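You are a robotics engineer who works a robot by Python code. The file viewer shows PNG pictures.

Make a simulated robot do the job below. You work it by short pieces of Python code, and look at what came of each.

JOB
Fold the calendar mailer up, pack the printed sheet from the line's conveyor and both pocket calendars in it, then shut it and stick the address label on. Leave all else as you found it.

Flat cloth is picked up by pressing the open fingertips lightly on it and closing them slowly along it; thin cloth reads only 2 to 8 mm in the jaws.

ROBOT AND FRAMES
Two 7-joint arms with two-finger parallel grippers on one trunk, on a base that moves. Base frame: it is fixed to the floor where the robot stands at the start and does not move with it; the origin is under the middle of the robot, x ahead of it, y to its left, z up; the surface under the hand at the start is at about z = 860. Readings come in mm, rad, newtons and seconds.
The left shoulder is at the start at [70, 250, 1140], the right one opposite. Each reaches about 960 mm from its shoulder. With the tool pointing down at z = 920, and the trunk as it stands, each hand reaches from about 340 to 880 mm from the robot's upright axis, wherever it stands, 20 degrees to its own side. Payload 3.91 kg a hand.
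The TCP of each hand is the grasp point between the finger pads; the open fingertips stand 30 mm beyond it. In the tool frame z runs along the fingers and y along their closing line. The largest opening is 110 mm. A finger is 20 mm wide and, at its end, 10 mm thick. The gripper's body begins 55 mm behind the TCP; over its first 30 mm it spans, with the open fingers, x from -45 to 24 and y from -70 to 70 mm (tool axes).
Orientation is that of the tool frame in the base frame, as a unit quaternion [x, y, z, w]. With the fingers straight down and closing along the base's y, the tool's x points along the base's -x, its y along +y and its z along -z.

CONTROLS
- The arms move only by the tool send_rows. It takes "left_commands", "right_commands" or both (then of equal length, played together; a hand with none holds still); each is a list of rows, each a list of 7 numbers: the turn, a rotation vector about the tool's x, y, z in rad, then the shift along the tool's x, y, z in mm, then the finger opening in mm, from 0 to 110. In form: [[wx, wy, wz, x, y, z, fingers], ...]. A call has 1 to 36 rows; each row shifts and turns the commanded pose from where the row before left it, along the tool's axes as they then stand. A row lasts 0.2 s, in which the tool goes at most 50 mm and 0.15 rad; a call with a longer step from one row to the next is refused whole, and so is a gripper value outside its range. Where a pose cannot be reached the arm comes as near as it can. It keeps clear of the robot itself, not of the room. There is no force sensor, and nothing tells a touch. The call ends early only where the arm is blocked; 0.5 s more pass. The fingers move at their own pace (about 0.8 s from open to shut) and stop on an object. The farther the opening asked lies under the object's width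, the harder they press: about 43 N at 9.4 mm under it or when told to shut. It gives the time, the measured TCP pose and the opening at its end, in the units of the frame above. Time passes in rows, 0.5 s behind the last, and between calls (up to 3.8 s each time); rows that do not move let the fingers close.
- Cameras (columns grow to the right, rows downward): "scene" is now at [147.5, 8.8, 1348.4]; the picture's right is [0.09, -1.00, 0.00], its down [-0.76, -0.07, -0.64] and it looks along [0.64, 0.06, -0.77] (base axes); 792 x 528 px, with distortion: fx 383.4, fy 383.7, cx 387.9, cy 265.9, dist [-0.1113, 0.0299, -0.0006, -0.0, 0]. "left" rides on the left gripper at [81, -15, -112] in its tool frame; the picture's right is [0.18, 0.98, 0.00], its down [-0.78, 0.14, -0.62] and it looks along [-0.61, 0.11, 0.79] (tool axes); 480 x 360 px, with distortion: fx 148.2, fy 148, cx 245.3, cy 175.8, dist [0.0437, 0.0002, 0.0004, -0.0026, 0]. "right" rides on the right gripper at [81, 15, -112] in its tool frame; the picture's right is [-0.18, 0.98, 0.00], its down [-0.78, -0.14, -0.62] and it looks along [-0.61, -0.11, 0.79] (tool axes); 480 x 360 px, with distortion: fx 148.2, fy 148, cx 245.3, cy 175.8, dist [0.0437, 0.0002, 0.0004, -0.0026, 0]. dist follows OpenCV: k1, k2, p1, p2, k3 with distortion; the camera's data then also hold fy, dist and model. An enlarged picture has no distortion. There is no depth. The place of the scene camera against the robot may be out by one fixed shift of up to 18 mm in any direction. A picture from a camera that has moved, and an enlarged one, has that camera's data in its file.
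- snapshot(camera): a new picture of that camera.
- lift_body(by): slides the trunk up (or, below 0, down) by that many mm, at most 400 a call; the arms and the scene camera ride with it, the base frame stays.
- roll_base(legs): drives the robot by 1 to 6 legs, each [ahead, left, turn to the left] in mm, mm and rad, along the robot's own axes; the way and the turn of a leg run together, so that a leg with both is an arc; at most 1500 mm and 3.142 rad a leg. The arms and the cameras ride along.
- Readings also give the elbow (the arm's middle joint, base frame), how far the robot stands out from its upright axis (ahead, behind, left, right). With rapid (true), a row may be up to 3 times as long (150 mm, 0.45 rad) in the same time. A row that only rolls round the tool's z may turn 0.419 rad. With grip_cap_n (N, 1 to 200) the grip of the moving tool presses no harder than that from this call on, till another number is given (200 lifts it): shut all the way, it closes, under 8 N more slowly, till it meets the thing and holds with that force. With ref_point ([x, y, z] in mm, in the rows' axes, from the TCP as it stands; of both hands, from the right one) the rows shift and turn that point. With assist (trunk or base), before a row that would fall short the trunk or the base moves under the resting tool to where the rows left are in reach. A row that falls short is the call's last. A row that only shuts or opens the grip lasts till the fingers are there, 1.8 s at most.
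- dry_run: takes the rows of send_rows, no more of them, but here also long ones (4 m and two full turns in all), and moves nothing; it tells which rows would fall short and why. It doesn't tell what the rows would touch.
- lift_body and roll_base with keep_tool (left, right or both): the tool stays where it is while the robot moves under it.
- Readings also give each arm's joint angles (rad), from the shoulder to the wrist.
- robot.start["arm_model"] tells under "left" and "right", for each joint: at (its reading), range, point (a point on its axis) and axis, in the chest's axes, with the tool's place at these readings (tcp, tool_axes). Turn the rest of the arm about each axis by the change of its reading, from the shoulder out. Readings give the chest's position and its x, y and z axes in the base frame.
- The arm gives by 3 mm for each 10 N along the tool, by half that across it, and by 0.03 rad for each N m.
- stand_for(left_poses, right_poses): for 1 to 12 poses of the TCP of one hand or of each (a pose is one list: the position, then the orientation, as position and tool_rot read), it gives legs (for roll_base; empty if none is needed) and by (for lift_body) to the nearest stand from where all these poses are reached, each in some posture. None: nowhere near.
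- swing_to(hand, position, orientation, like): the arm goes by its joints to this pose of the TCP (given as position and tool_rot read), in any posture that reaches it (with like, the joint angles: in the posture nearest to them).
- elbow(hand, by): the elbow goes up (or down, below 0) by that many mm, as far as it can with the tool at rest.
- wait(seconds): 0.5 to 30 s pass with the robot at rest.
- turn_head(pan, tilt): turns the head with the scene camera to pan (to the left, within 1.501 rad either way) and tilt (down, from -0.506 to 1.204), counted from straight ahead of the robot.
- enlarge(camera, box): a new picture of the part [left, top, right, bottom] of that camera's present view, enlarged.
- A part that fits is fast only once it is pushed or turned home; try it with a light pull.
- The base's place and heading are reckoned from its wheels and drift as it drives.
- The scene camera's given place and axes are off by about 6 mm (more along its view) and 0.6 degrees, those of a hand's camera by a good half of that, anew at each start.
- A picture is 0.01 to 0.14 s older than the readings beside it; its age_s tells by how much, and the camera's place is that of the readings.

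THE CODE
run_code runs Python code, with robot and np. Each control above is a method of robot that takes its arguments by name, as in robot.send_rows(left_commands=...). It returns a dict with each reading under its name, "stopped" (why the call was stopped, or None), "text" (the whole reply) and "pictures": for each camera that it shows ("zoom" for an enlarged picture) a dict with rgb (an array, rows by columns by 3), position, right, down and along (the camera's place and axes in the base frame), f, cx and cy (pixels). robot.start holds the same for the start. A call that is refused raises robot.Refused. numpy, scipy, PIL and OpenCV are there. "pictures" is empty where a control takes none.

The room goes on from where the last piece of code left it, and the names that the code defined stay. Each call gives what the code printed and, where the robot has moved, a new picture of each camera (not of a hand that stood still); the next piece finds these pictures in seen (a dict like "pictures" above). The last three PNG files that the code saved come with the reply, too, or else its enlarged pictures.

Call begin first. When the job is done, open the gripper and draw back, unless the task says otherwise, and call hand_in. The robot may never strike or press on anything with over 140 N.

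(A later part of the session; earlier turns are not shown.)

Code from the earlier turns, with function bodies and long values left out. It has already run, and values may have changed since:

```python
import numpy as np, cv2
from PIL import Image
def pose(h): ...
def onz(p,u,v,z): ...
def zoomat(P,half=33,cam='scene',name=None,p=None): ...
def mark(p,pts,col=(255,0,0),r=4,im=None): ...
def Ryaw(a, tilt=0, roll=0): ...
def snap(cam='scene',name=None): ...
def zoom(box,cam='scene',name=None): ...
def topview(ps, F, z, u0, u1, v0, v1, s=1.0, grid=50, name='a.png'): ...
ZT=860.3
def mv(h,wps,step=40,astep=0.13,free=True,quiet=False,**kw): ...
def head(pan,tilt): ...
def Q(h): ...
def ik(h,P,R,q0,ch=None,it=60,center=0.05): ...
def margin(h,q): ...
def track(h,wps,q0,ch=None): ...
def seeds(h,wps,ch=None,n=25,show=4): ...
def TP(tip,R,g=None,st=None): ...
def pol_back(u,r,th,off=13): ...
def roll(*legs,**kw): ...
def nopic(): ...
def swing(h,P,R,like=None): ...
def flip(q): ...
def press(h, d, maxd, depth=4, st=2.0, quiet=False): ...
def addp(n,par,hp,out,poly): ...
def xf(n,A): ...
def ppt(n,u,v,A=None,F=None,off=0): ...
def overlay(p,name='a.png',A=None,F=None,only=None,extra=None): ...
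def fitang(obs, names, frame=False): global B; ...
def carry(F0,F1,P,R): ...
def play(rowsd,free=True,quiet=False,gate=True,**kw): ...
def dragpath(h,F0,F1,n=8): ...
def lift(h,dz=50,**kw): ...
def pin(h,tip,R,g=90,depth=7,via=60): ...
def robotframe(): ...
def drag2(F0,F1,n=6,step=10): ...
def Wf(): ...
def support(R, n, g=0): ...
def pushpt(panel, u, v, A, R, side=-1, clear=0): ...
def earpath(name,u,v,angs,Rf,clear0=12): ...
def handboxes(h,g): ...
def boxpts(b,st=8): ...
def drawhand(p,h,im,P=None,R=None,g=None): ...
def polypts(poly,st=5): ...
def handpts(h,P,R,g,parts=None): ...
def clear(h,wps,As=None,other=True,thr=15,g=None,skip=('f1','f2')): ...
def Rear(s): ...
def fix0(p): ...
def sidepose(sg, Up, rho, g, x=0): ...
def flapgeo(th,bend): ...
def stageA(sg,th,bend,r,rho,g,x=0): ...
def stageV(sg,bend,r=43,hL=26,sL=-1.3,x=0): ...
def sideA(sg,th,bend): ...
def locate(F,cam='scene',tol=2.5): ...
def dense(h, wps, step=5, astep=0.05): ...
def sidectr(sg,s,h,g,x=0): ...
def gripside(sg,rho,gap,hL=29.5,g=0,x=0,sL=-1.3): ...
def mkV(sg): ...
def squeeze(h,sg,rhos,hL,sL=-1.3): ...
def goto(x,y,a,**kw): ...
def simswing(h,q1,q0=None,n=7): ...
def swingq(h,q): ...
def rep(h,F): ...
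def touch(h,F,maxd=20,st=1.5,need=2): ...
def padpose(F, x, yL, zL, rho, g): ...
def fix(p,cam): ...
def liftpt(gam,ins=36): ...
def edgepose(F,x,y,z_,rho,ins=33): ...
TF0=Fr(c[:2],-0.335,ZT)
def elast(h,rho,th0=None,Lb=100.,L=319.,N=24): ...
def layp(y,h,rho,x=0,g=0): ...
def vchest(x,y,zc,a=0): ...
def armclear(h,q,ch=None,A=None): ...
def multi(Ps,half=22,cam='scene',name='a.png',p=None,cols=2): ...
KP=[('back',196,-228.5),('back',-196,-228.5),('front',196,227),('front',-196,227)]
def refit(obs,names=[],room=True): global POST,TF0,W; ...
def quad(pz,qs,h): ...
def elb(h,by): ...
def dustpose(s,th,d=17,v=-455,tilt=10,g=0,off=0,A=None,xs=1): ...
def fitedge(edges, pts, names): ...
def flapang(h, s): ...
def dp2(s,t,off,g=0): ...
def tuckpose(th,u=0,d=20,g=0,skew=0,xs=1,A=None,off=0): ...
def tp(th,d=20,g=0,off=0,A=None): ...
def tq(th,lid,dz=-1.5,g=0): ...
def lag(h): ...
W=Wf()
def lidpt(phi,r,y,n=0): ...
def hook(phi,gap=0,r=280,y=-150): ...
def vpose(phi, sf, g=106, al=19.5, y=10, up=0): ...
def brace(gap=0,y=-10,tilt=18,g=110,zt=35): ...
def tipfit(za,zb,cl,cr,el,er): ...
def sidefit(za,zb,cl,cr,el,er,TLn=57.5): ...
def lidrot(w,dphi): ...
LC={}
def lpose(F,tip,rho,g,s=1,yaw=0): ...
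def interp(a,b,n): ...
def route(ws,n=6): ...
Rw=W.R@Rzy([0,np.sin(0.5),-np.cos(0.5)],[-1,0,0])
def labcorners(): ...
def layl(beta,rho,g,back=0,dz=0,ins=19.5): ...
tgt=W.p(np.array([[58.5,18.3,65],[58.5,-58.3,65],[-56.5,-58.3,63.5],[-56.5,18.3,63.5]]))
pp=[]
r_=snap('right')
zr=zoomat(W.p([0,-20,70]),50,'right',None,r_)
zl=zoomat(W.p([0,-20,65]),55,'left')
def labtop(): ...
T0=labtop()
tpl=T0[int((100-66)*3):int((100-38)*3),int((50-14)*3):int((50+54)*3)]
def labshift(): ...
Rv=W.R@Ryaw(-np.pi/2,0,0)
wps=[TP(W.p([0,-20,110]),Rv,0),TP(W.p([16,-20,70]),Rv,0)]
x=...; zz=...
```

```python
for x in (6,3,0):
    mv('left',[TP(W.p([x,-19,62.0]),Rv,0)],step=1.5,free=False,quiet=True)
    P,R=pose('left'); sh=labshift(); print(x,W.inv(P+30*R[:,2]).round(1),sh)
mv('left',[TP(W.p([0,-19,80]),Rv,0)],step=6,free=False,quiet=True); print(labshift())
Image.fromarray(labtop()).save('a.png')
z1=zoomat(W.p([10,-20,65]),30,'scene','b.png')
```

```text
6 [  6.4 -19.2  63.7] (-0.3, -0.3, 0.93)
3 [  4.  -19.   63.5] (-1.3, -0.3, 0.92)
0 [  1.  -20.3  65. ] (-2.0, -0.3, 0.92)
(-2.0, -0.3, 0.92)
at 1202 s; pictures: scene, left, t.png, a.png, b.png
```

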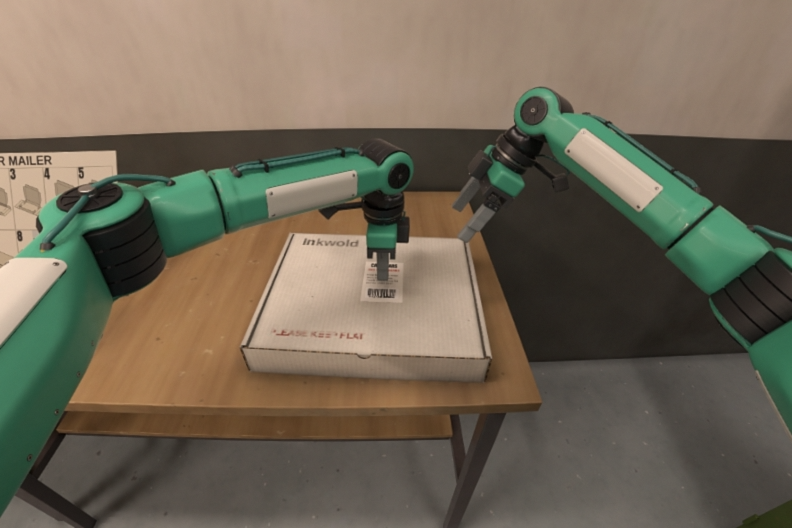

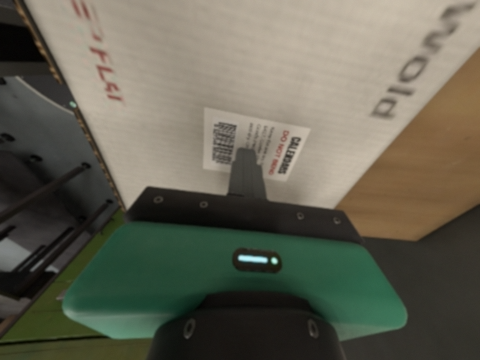

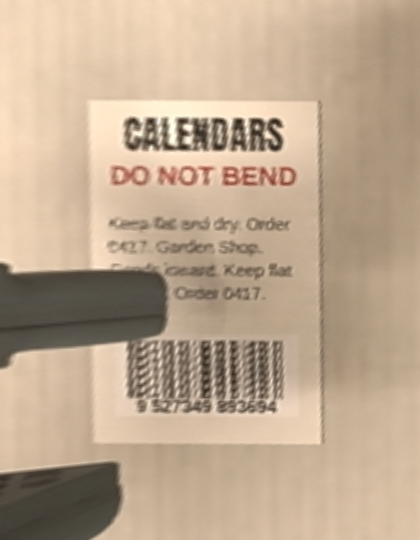

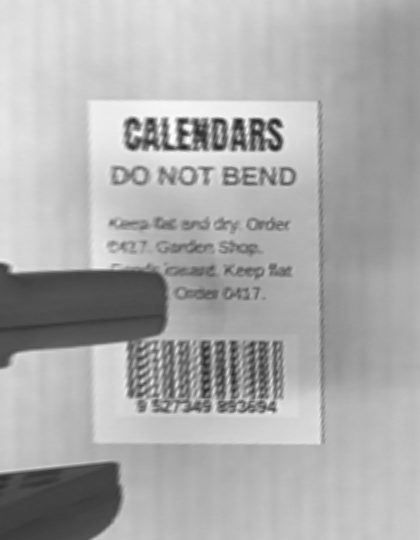

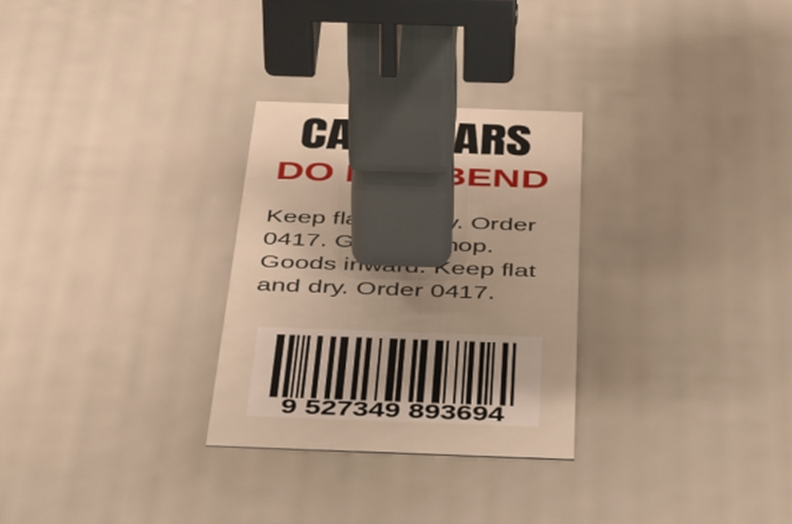

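```python
mv('left',[TP(W.p([0,40,170]),Rv,0),TP(W.p([-80,260,260]),Rv,0)],step=30)
p=snap('scene'); m=multi([ppt(*k) for k in KP],26,p=p); z1=zoomat(W.p([10,-20,65]),30,'scene','b.png',p)
```

```text
left B [259.4  81.  290.9] err [-0.6  1.   0.9] rot [-0.002 -0.003  0.005] gap 0.0 q [ 1.85  0.8  -1.58  1.52  1.75 -1.77 -0.88] t 1208.0
at 1208 s; pictures: scene, left, a.png, b.png
```

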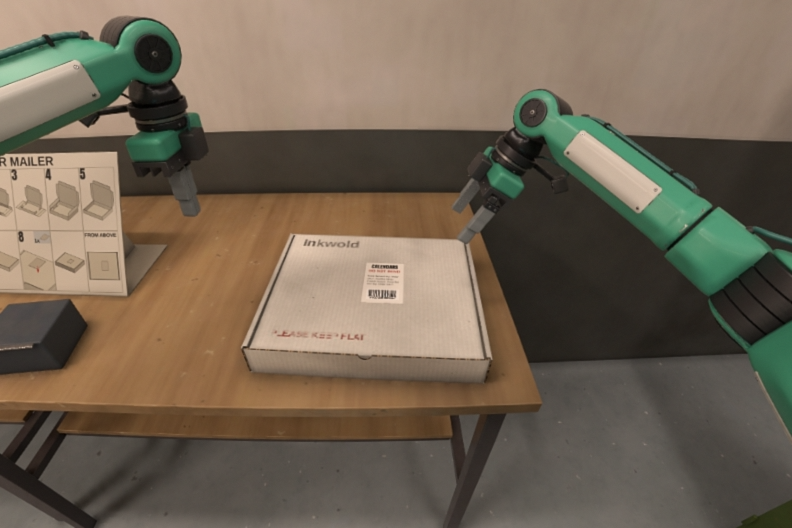

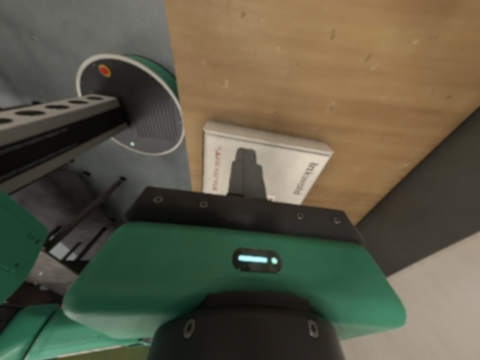

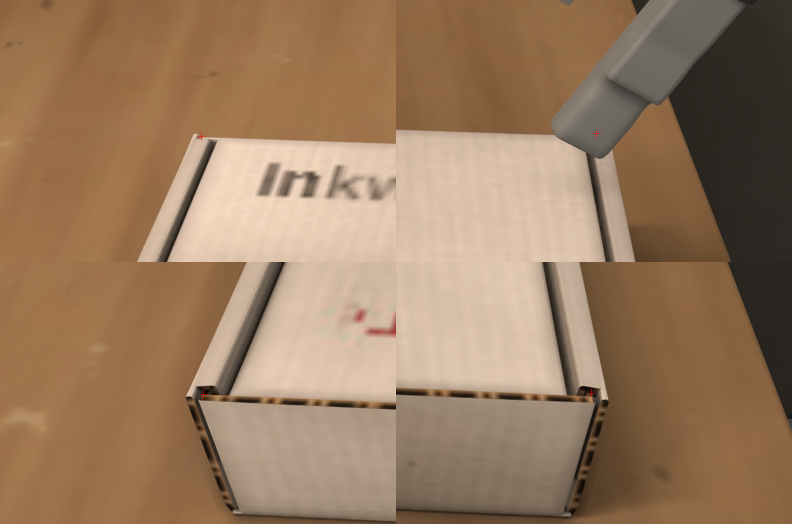

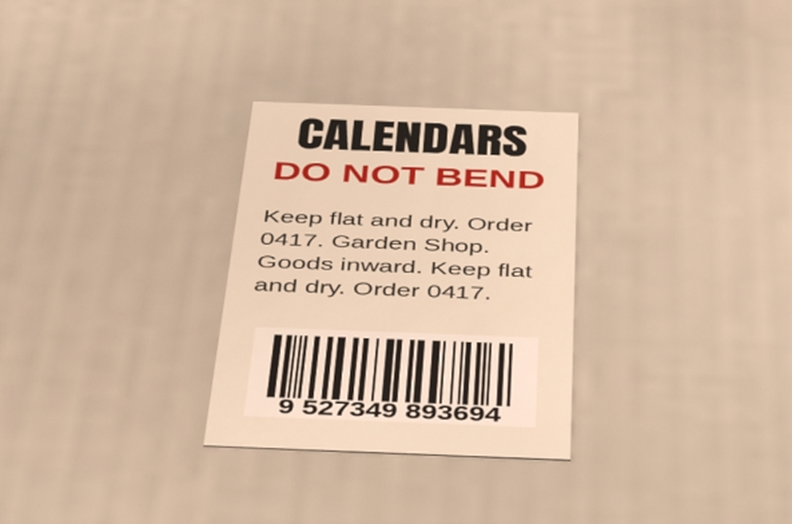

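```python
refit([m(200,397)+KP[2],m(594,399)+KP[3],m(236,514)+('front',198,165),m(570,514)+('front',-198,165)],[],room=False)
c4=np.array([W.inv(onz(z1,*q,ZT+h_)) for q,h_ in (((253,101),65.3),((579,113),65.3),((571,459),63.6),((204,445),63.6))]); print(c4.round(1),c4.mean(0).round(1))
print('back edge',W.inv(onz(*m(300,140),ZT+66.3)).round(1),W.inv(onz(*m(480,133),ZT+66.3)).round(1))
```

```text
frame moved [-0.5  2.1] -0.0012
{} res [ 0.8  0.5 -0.1 -0.1 -0.  -0.2 -0.6  0.2]
[[ 69.6  18.2  65.3]
 [ 69.4 -58.1  65.3]
 [-44.7 -58.   63.6]
 [-44.7  18.2  63.6]] [ 12.4 -19.9  64.4]
back edge [163.7 150.5  66.3] [ 162.2 -143.    66.3]
at 1208 s; pictures: none, as the robot has not moved
```

```python
mv('right',[TP(W.p([0,-260,230]),Rw,90)],step=30)
mv('left',[TP(W.p([0,40,170]),Rv,0),TP(W.p([12,-20,80]),Rv,0)],step=30)
for (x,y,dep) in [(12.4,-20,6.5),(55,4,4.5),(55,-44,4.5),(12.4,-44,4),(-30,-44,4.5),(-30,4,4.5),(12.4,4,4),(12.4,-20,6.5)]:
    zs_=64.3+(x-12)*0.0145
    mv('left',[TP(W.p([x,y,zs_+9]),Rv,0)],step=20,free=False,quiet=True)
    mv('left',[TP(W.p([x,y,zs_+1]),Rv,0,4),TP(W.p([x,y,zs_-dep]),Rv,0,2)],free=False,quiet=True)
    robot.wait(seconds=1.0); print(x,y,lag('left')[0])
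    mv('left',[TP(W.p([x,y,zs_+9]),Rv,0)],step=6,free=False,quiet=True)
mv('left',[TP(W.p([0,20,150]),Rv,40),TP(W.p([-100,280,280]),W.R@Ryaw(-0.4,0.3),90)],step=30)
p=snap('scene'); m=multi([ppt(*k) for k in KP],26,p=p); z1=zoom([220,210,520,400],'scene','b.png')
```

```text
right B [-277.    -0.2  255.4] err [-2.6 -0.1 -0.9] rot [ 0.     0.001 -0.002] gap 90.3 q [ 1.44  0.71 -1.07  1.34  1.77 -1.63 -0.88] t 1210.2
left B [-23.  -12.  111.3] err [-3.   0.   1.3] rot [-0.003 -0.005  0.005] gap 0.0 q [ 1.57  0.15 -1.65  1.05  1.61 -1.5  -0.71] t 1213.9
12.4 -20 [-0.6 -0.5  6. ]
55 4 [-1.9  1.   4.1]
55 -44 [-2.4  0.7  4.1]
12.4 -44 [-1.1  1.   3.9]
-30 -44 [-1.9  0.5  3.5]
-30 4 [-1.4  1.4  3.2]
12.4 4 [-1.4  0.7  3.4]
12.4 -20 [-3.8  1.5  6.7]
left B [287.  108.8 307.9] err [ 3.6  0.6 -0.8] rot [ 0.     0.005 -0.007] gap 90.2 q [ 1.77  1.02 -1.39  1.75  1.66 -1.61  0.3 ] t 1252.9
at 1253 s; pictures: scene, right, left, a.png, b.png
```

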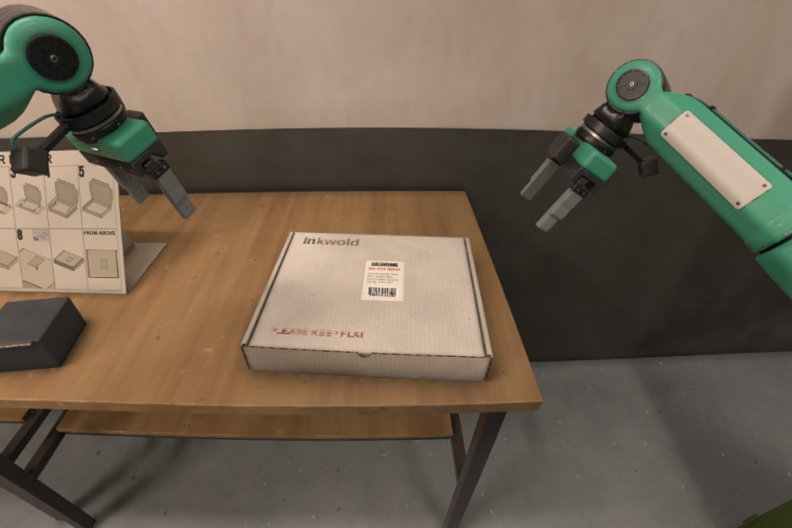

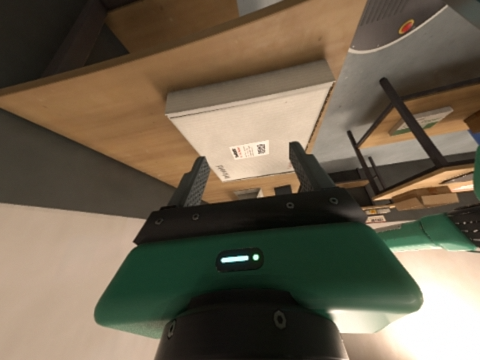

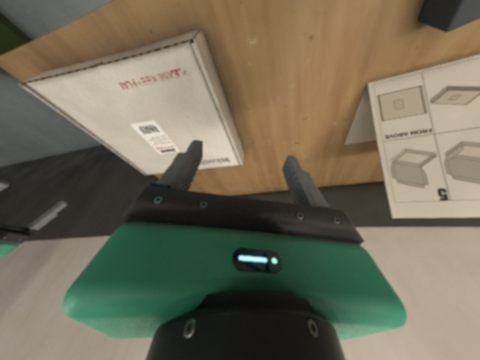

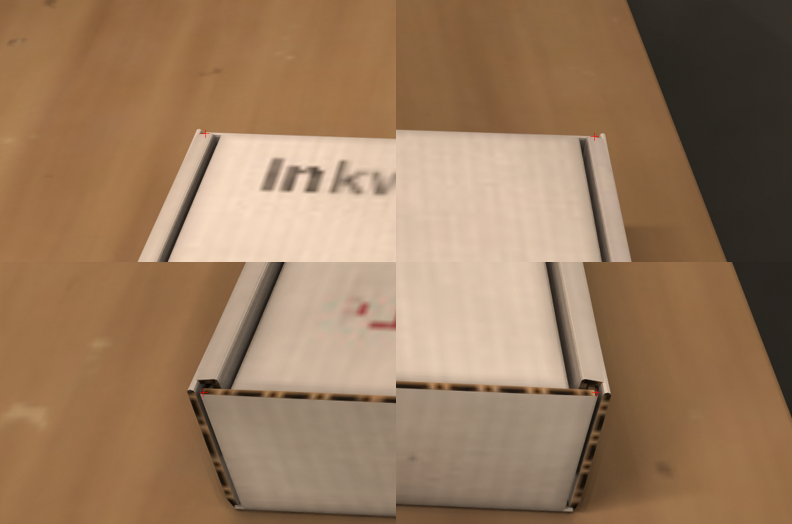

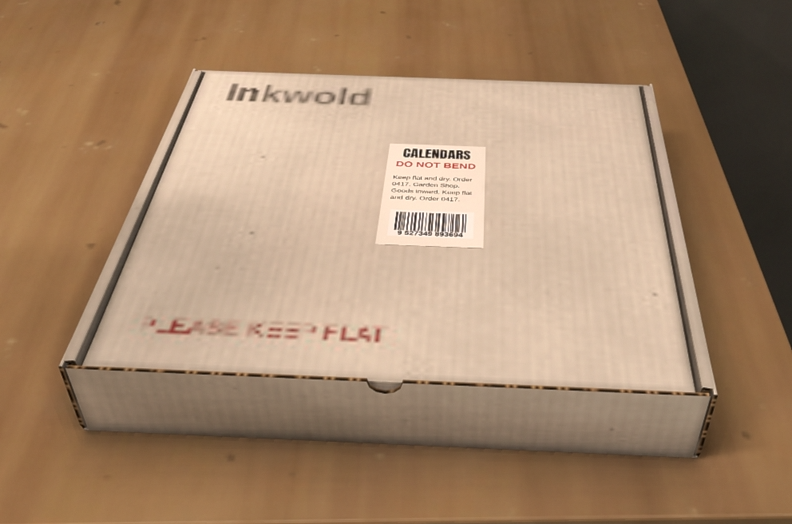

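```python
RB=robotframe()
mv('right',[TP(RB.p([520,-420,290]),RB.R@Ryaw(0.3,0.4),100)],step=30)
mv('left',[TP(RB.p([520,400,300]),RB.R@Ryaw(-0.3,0.4),100)],step=30)
robot.wait(seconds=30)
p=snap('scene'); z1=zoom([220,210,520,400],'scene','b.png'); m=multi([ppt(*k) for k in KP[2:]],18,p=p,name='c.png')
head(0.55,0.62); p2=snap('scene')
pts=np.array([TF0.p(x) for x in ([175,847,73],[175,847,0],[70,832,0],[263,805,0])]+[TF0.p(LC['barR']),TF0.p(LC['barL'])])
z2=zoomat(TF0.p([180,880,40]),70,'scene',None,p2); Image.fromarray(mark(z2,pts,r=6)).save('a.png')
head(0,0.66)
```

```text
right B [-470.4  179.8  317.1] err [-1.5  0.  -0.5] rot [ 0.001 -0.006 -0.001] gap 100.3 q [ 1.44  1.37 -0.93  2.01  1.64 -1.67  0.34] t 1255.5
left B [358.8 213.2 328.1] err [ 1.6 -1.6  0.5] rot [ 0.004 -0.004 -0.002] gap 100.2 q [ 1.79  1.35 -1.3   2.02  1.68 -1.62  0.39] t 1257.0
at 1290 s; pictures: scene, right, left, b.png, c.png, a.png
```

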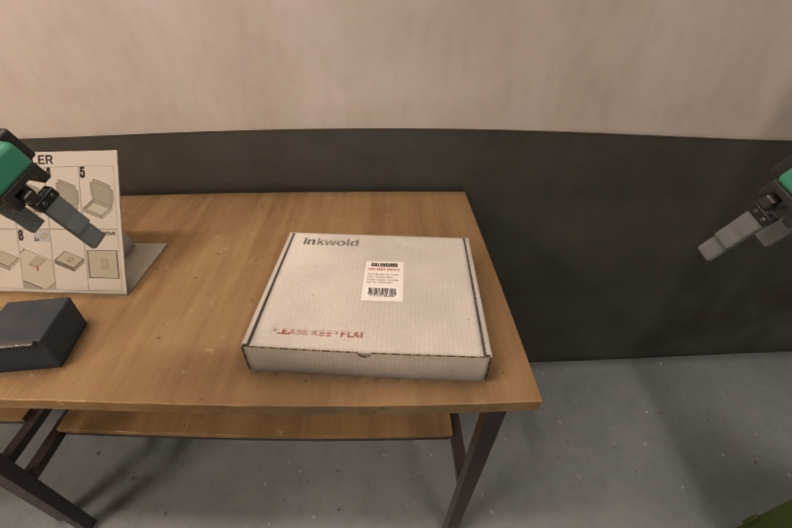

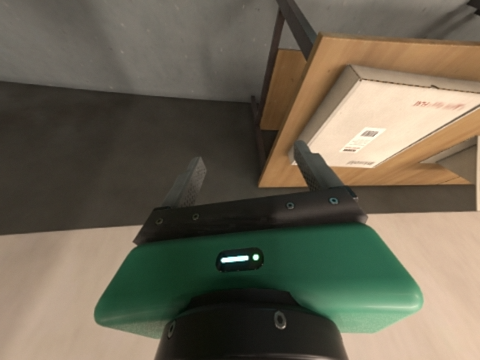

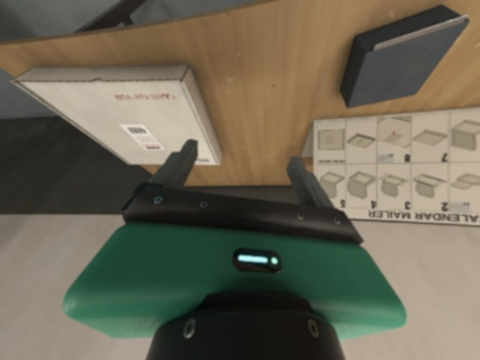

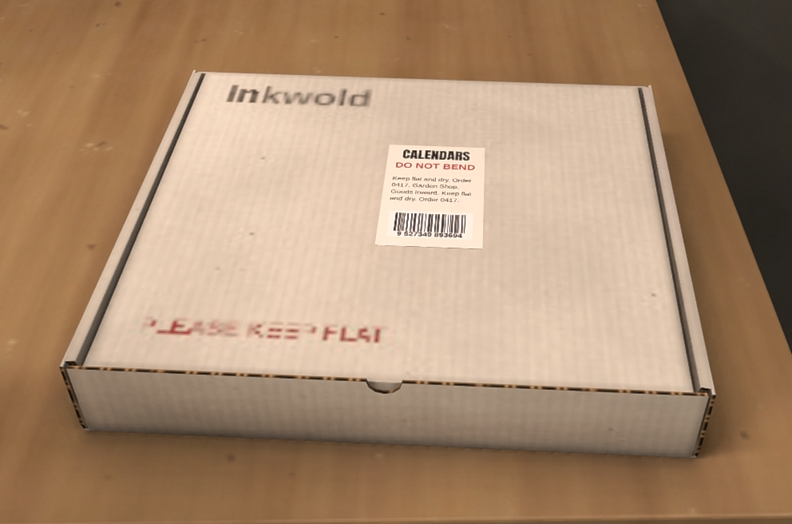

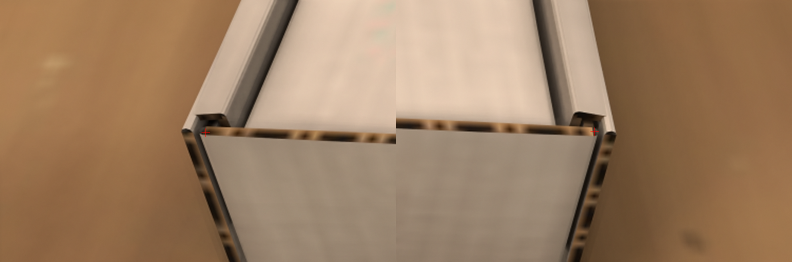

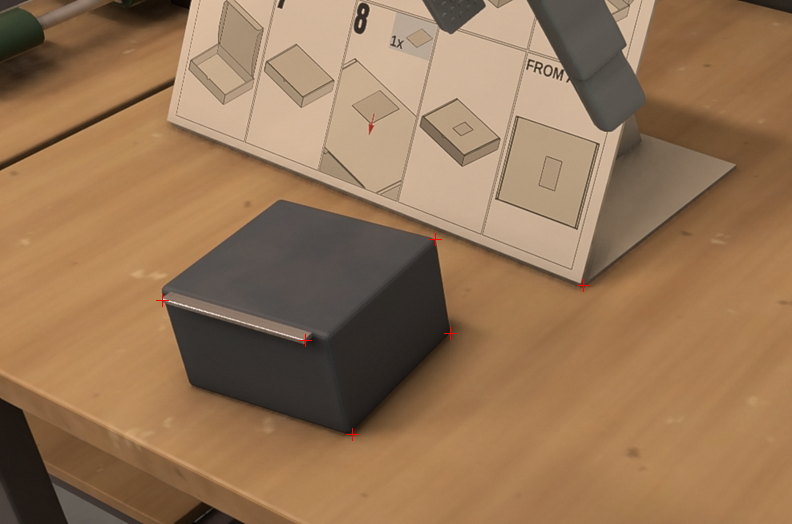

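Request:
hand_in()

```text
Handed in.
```

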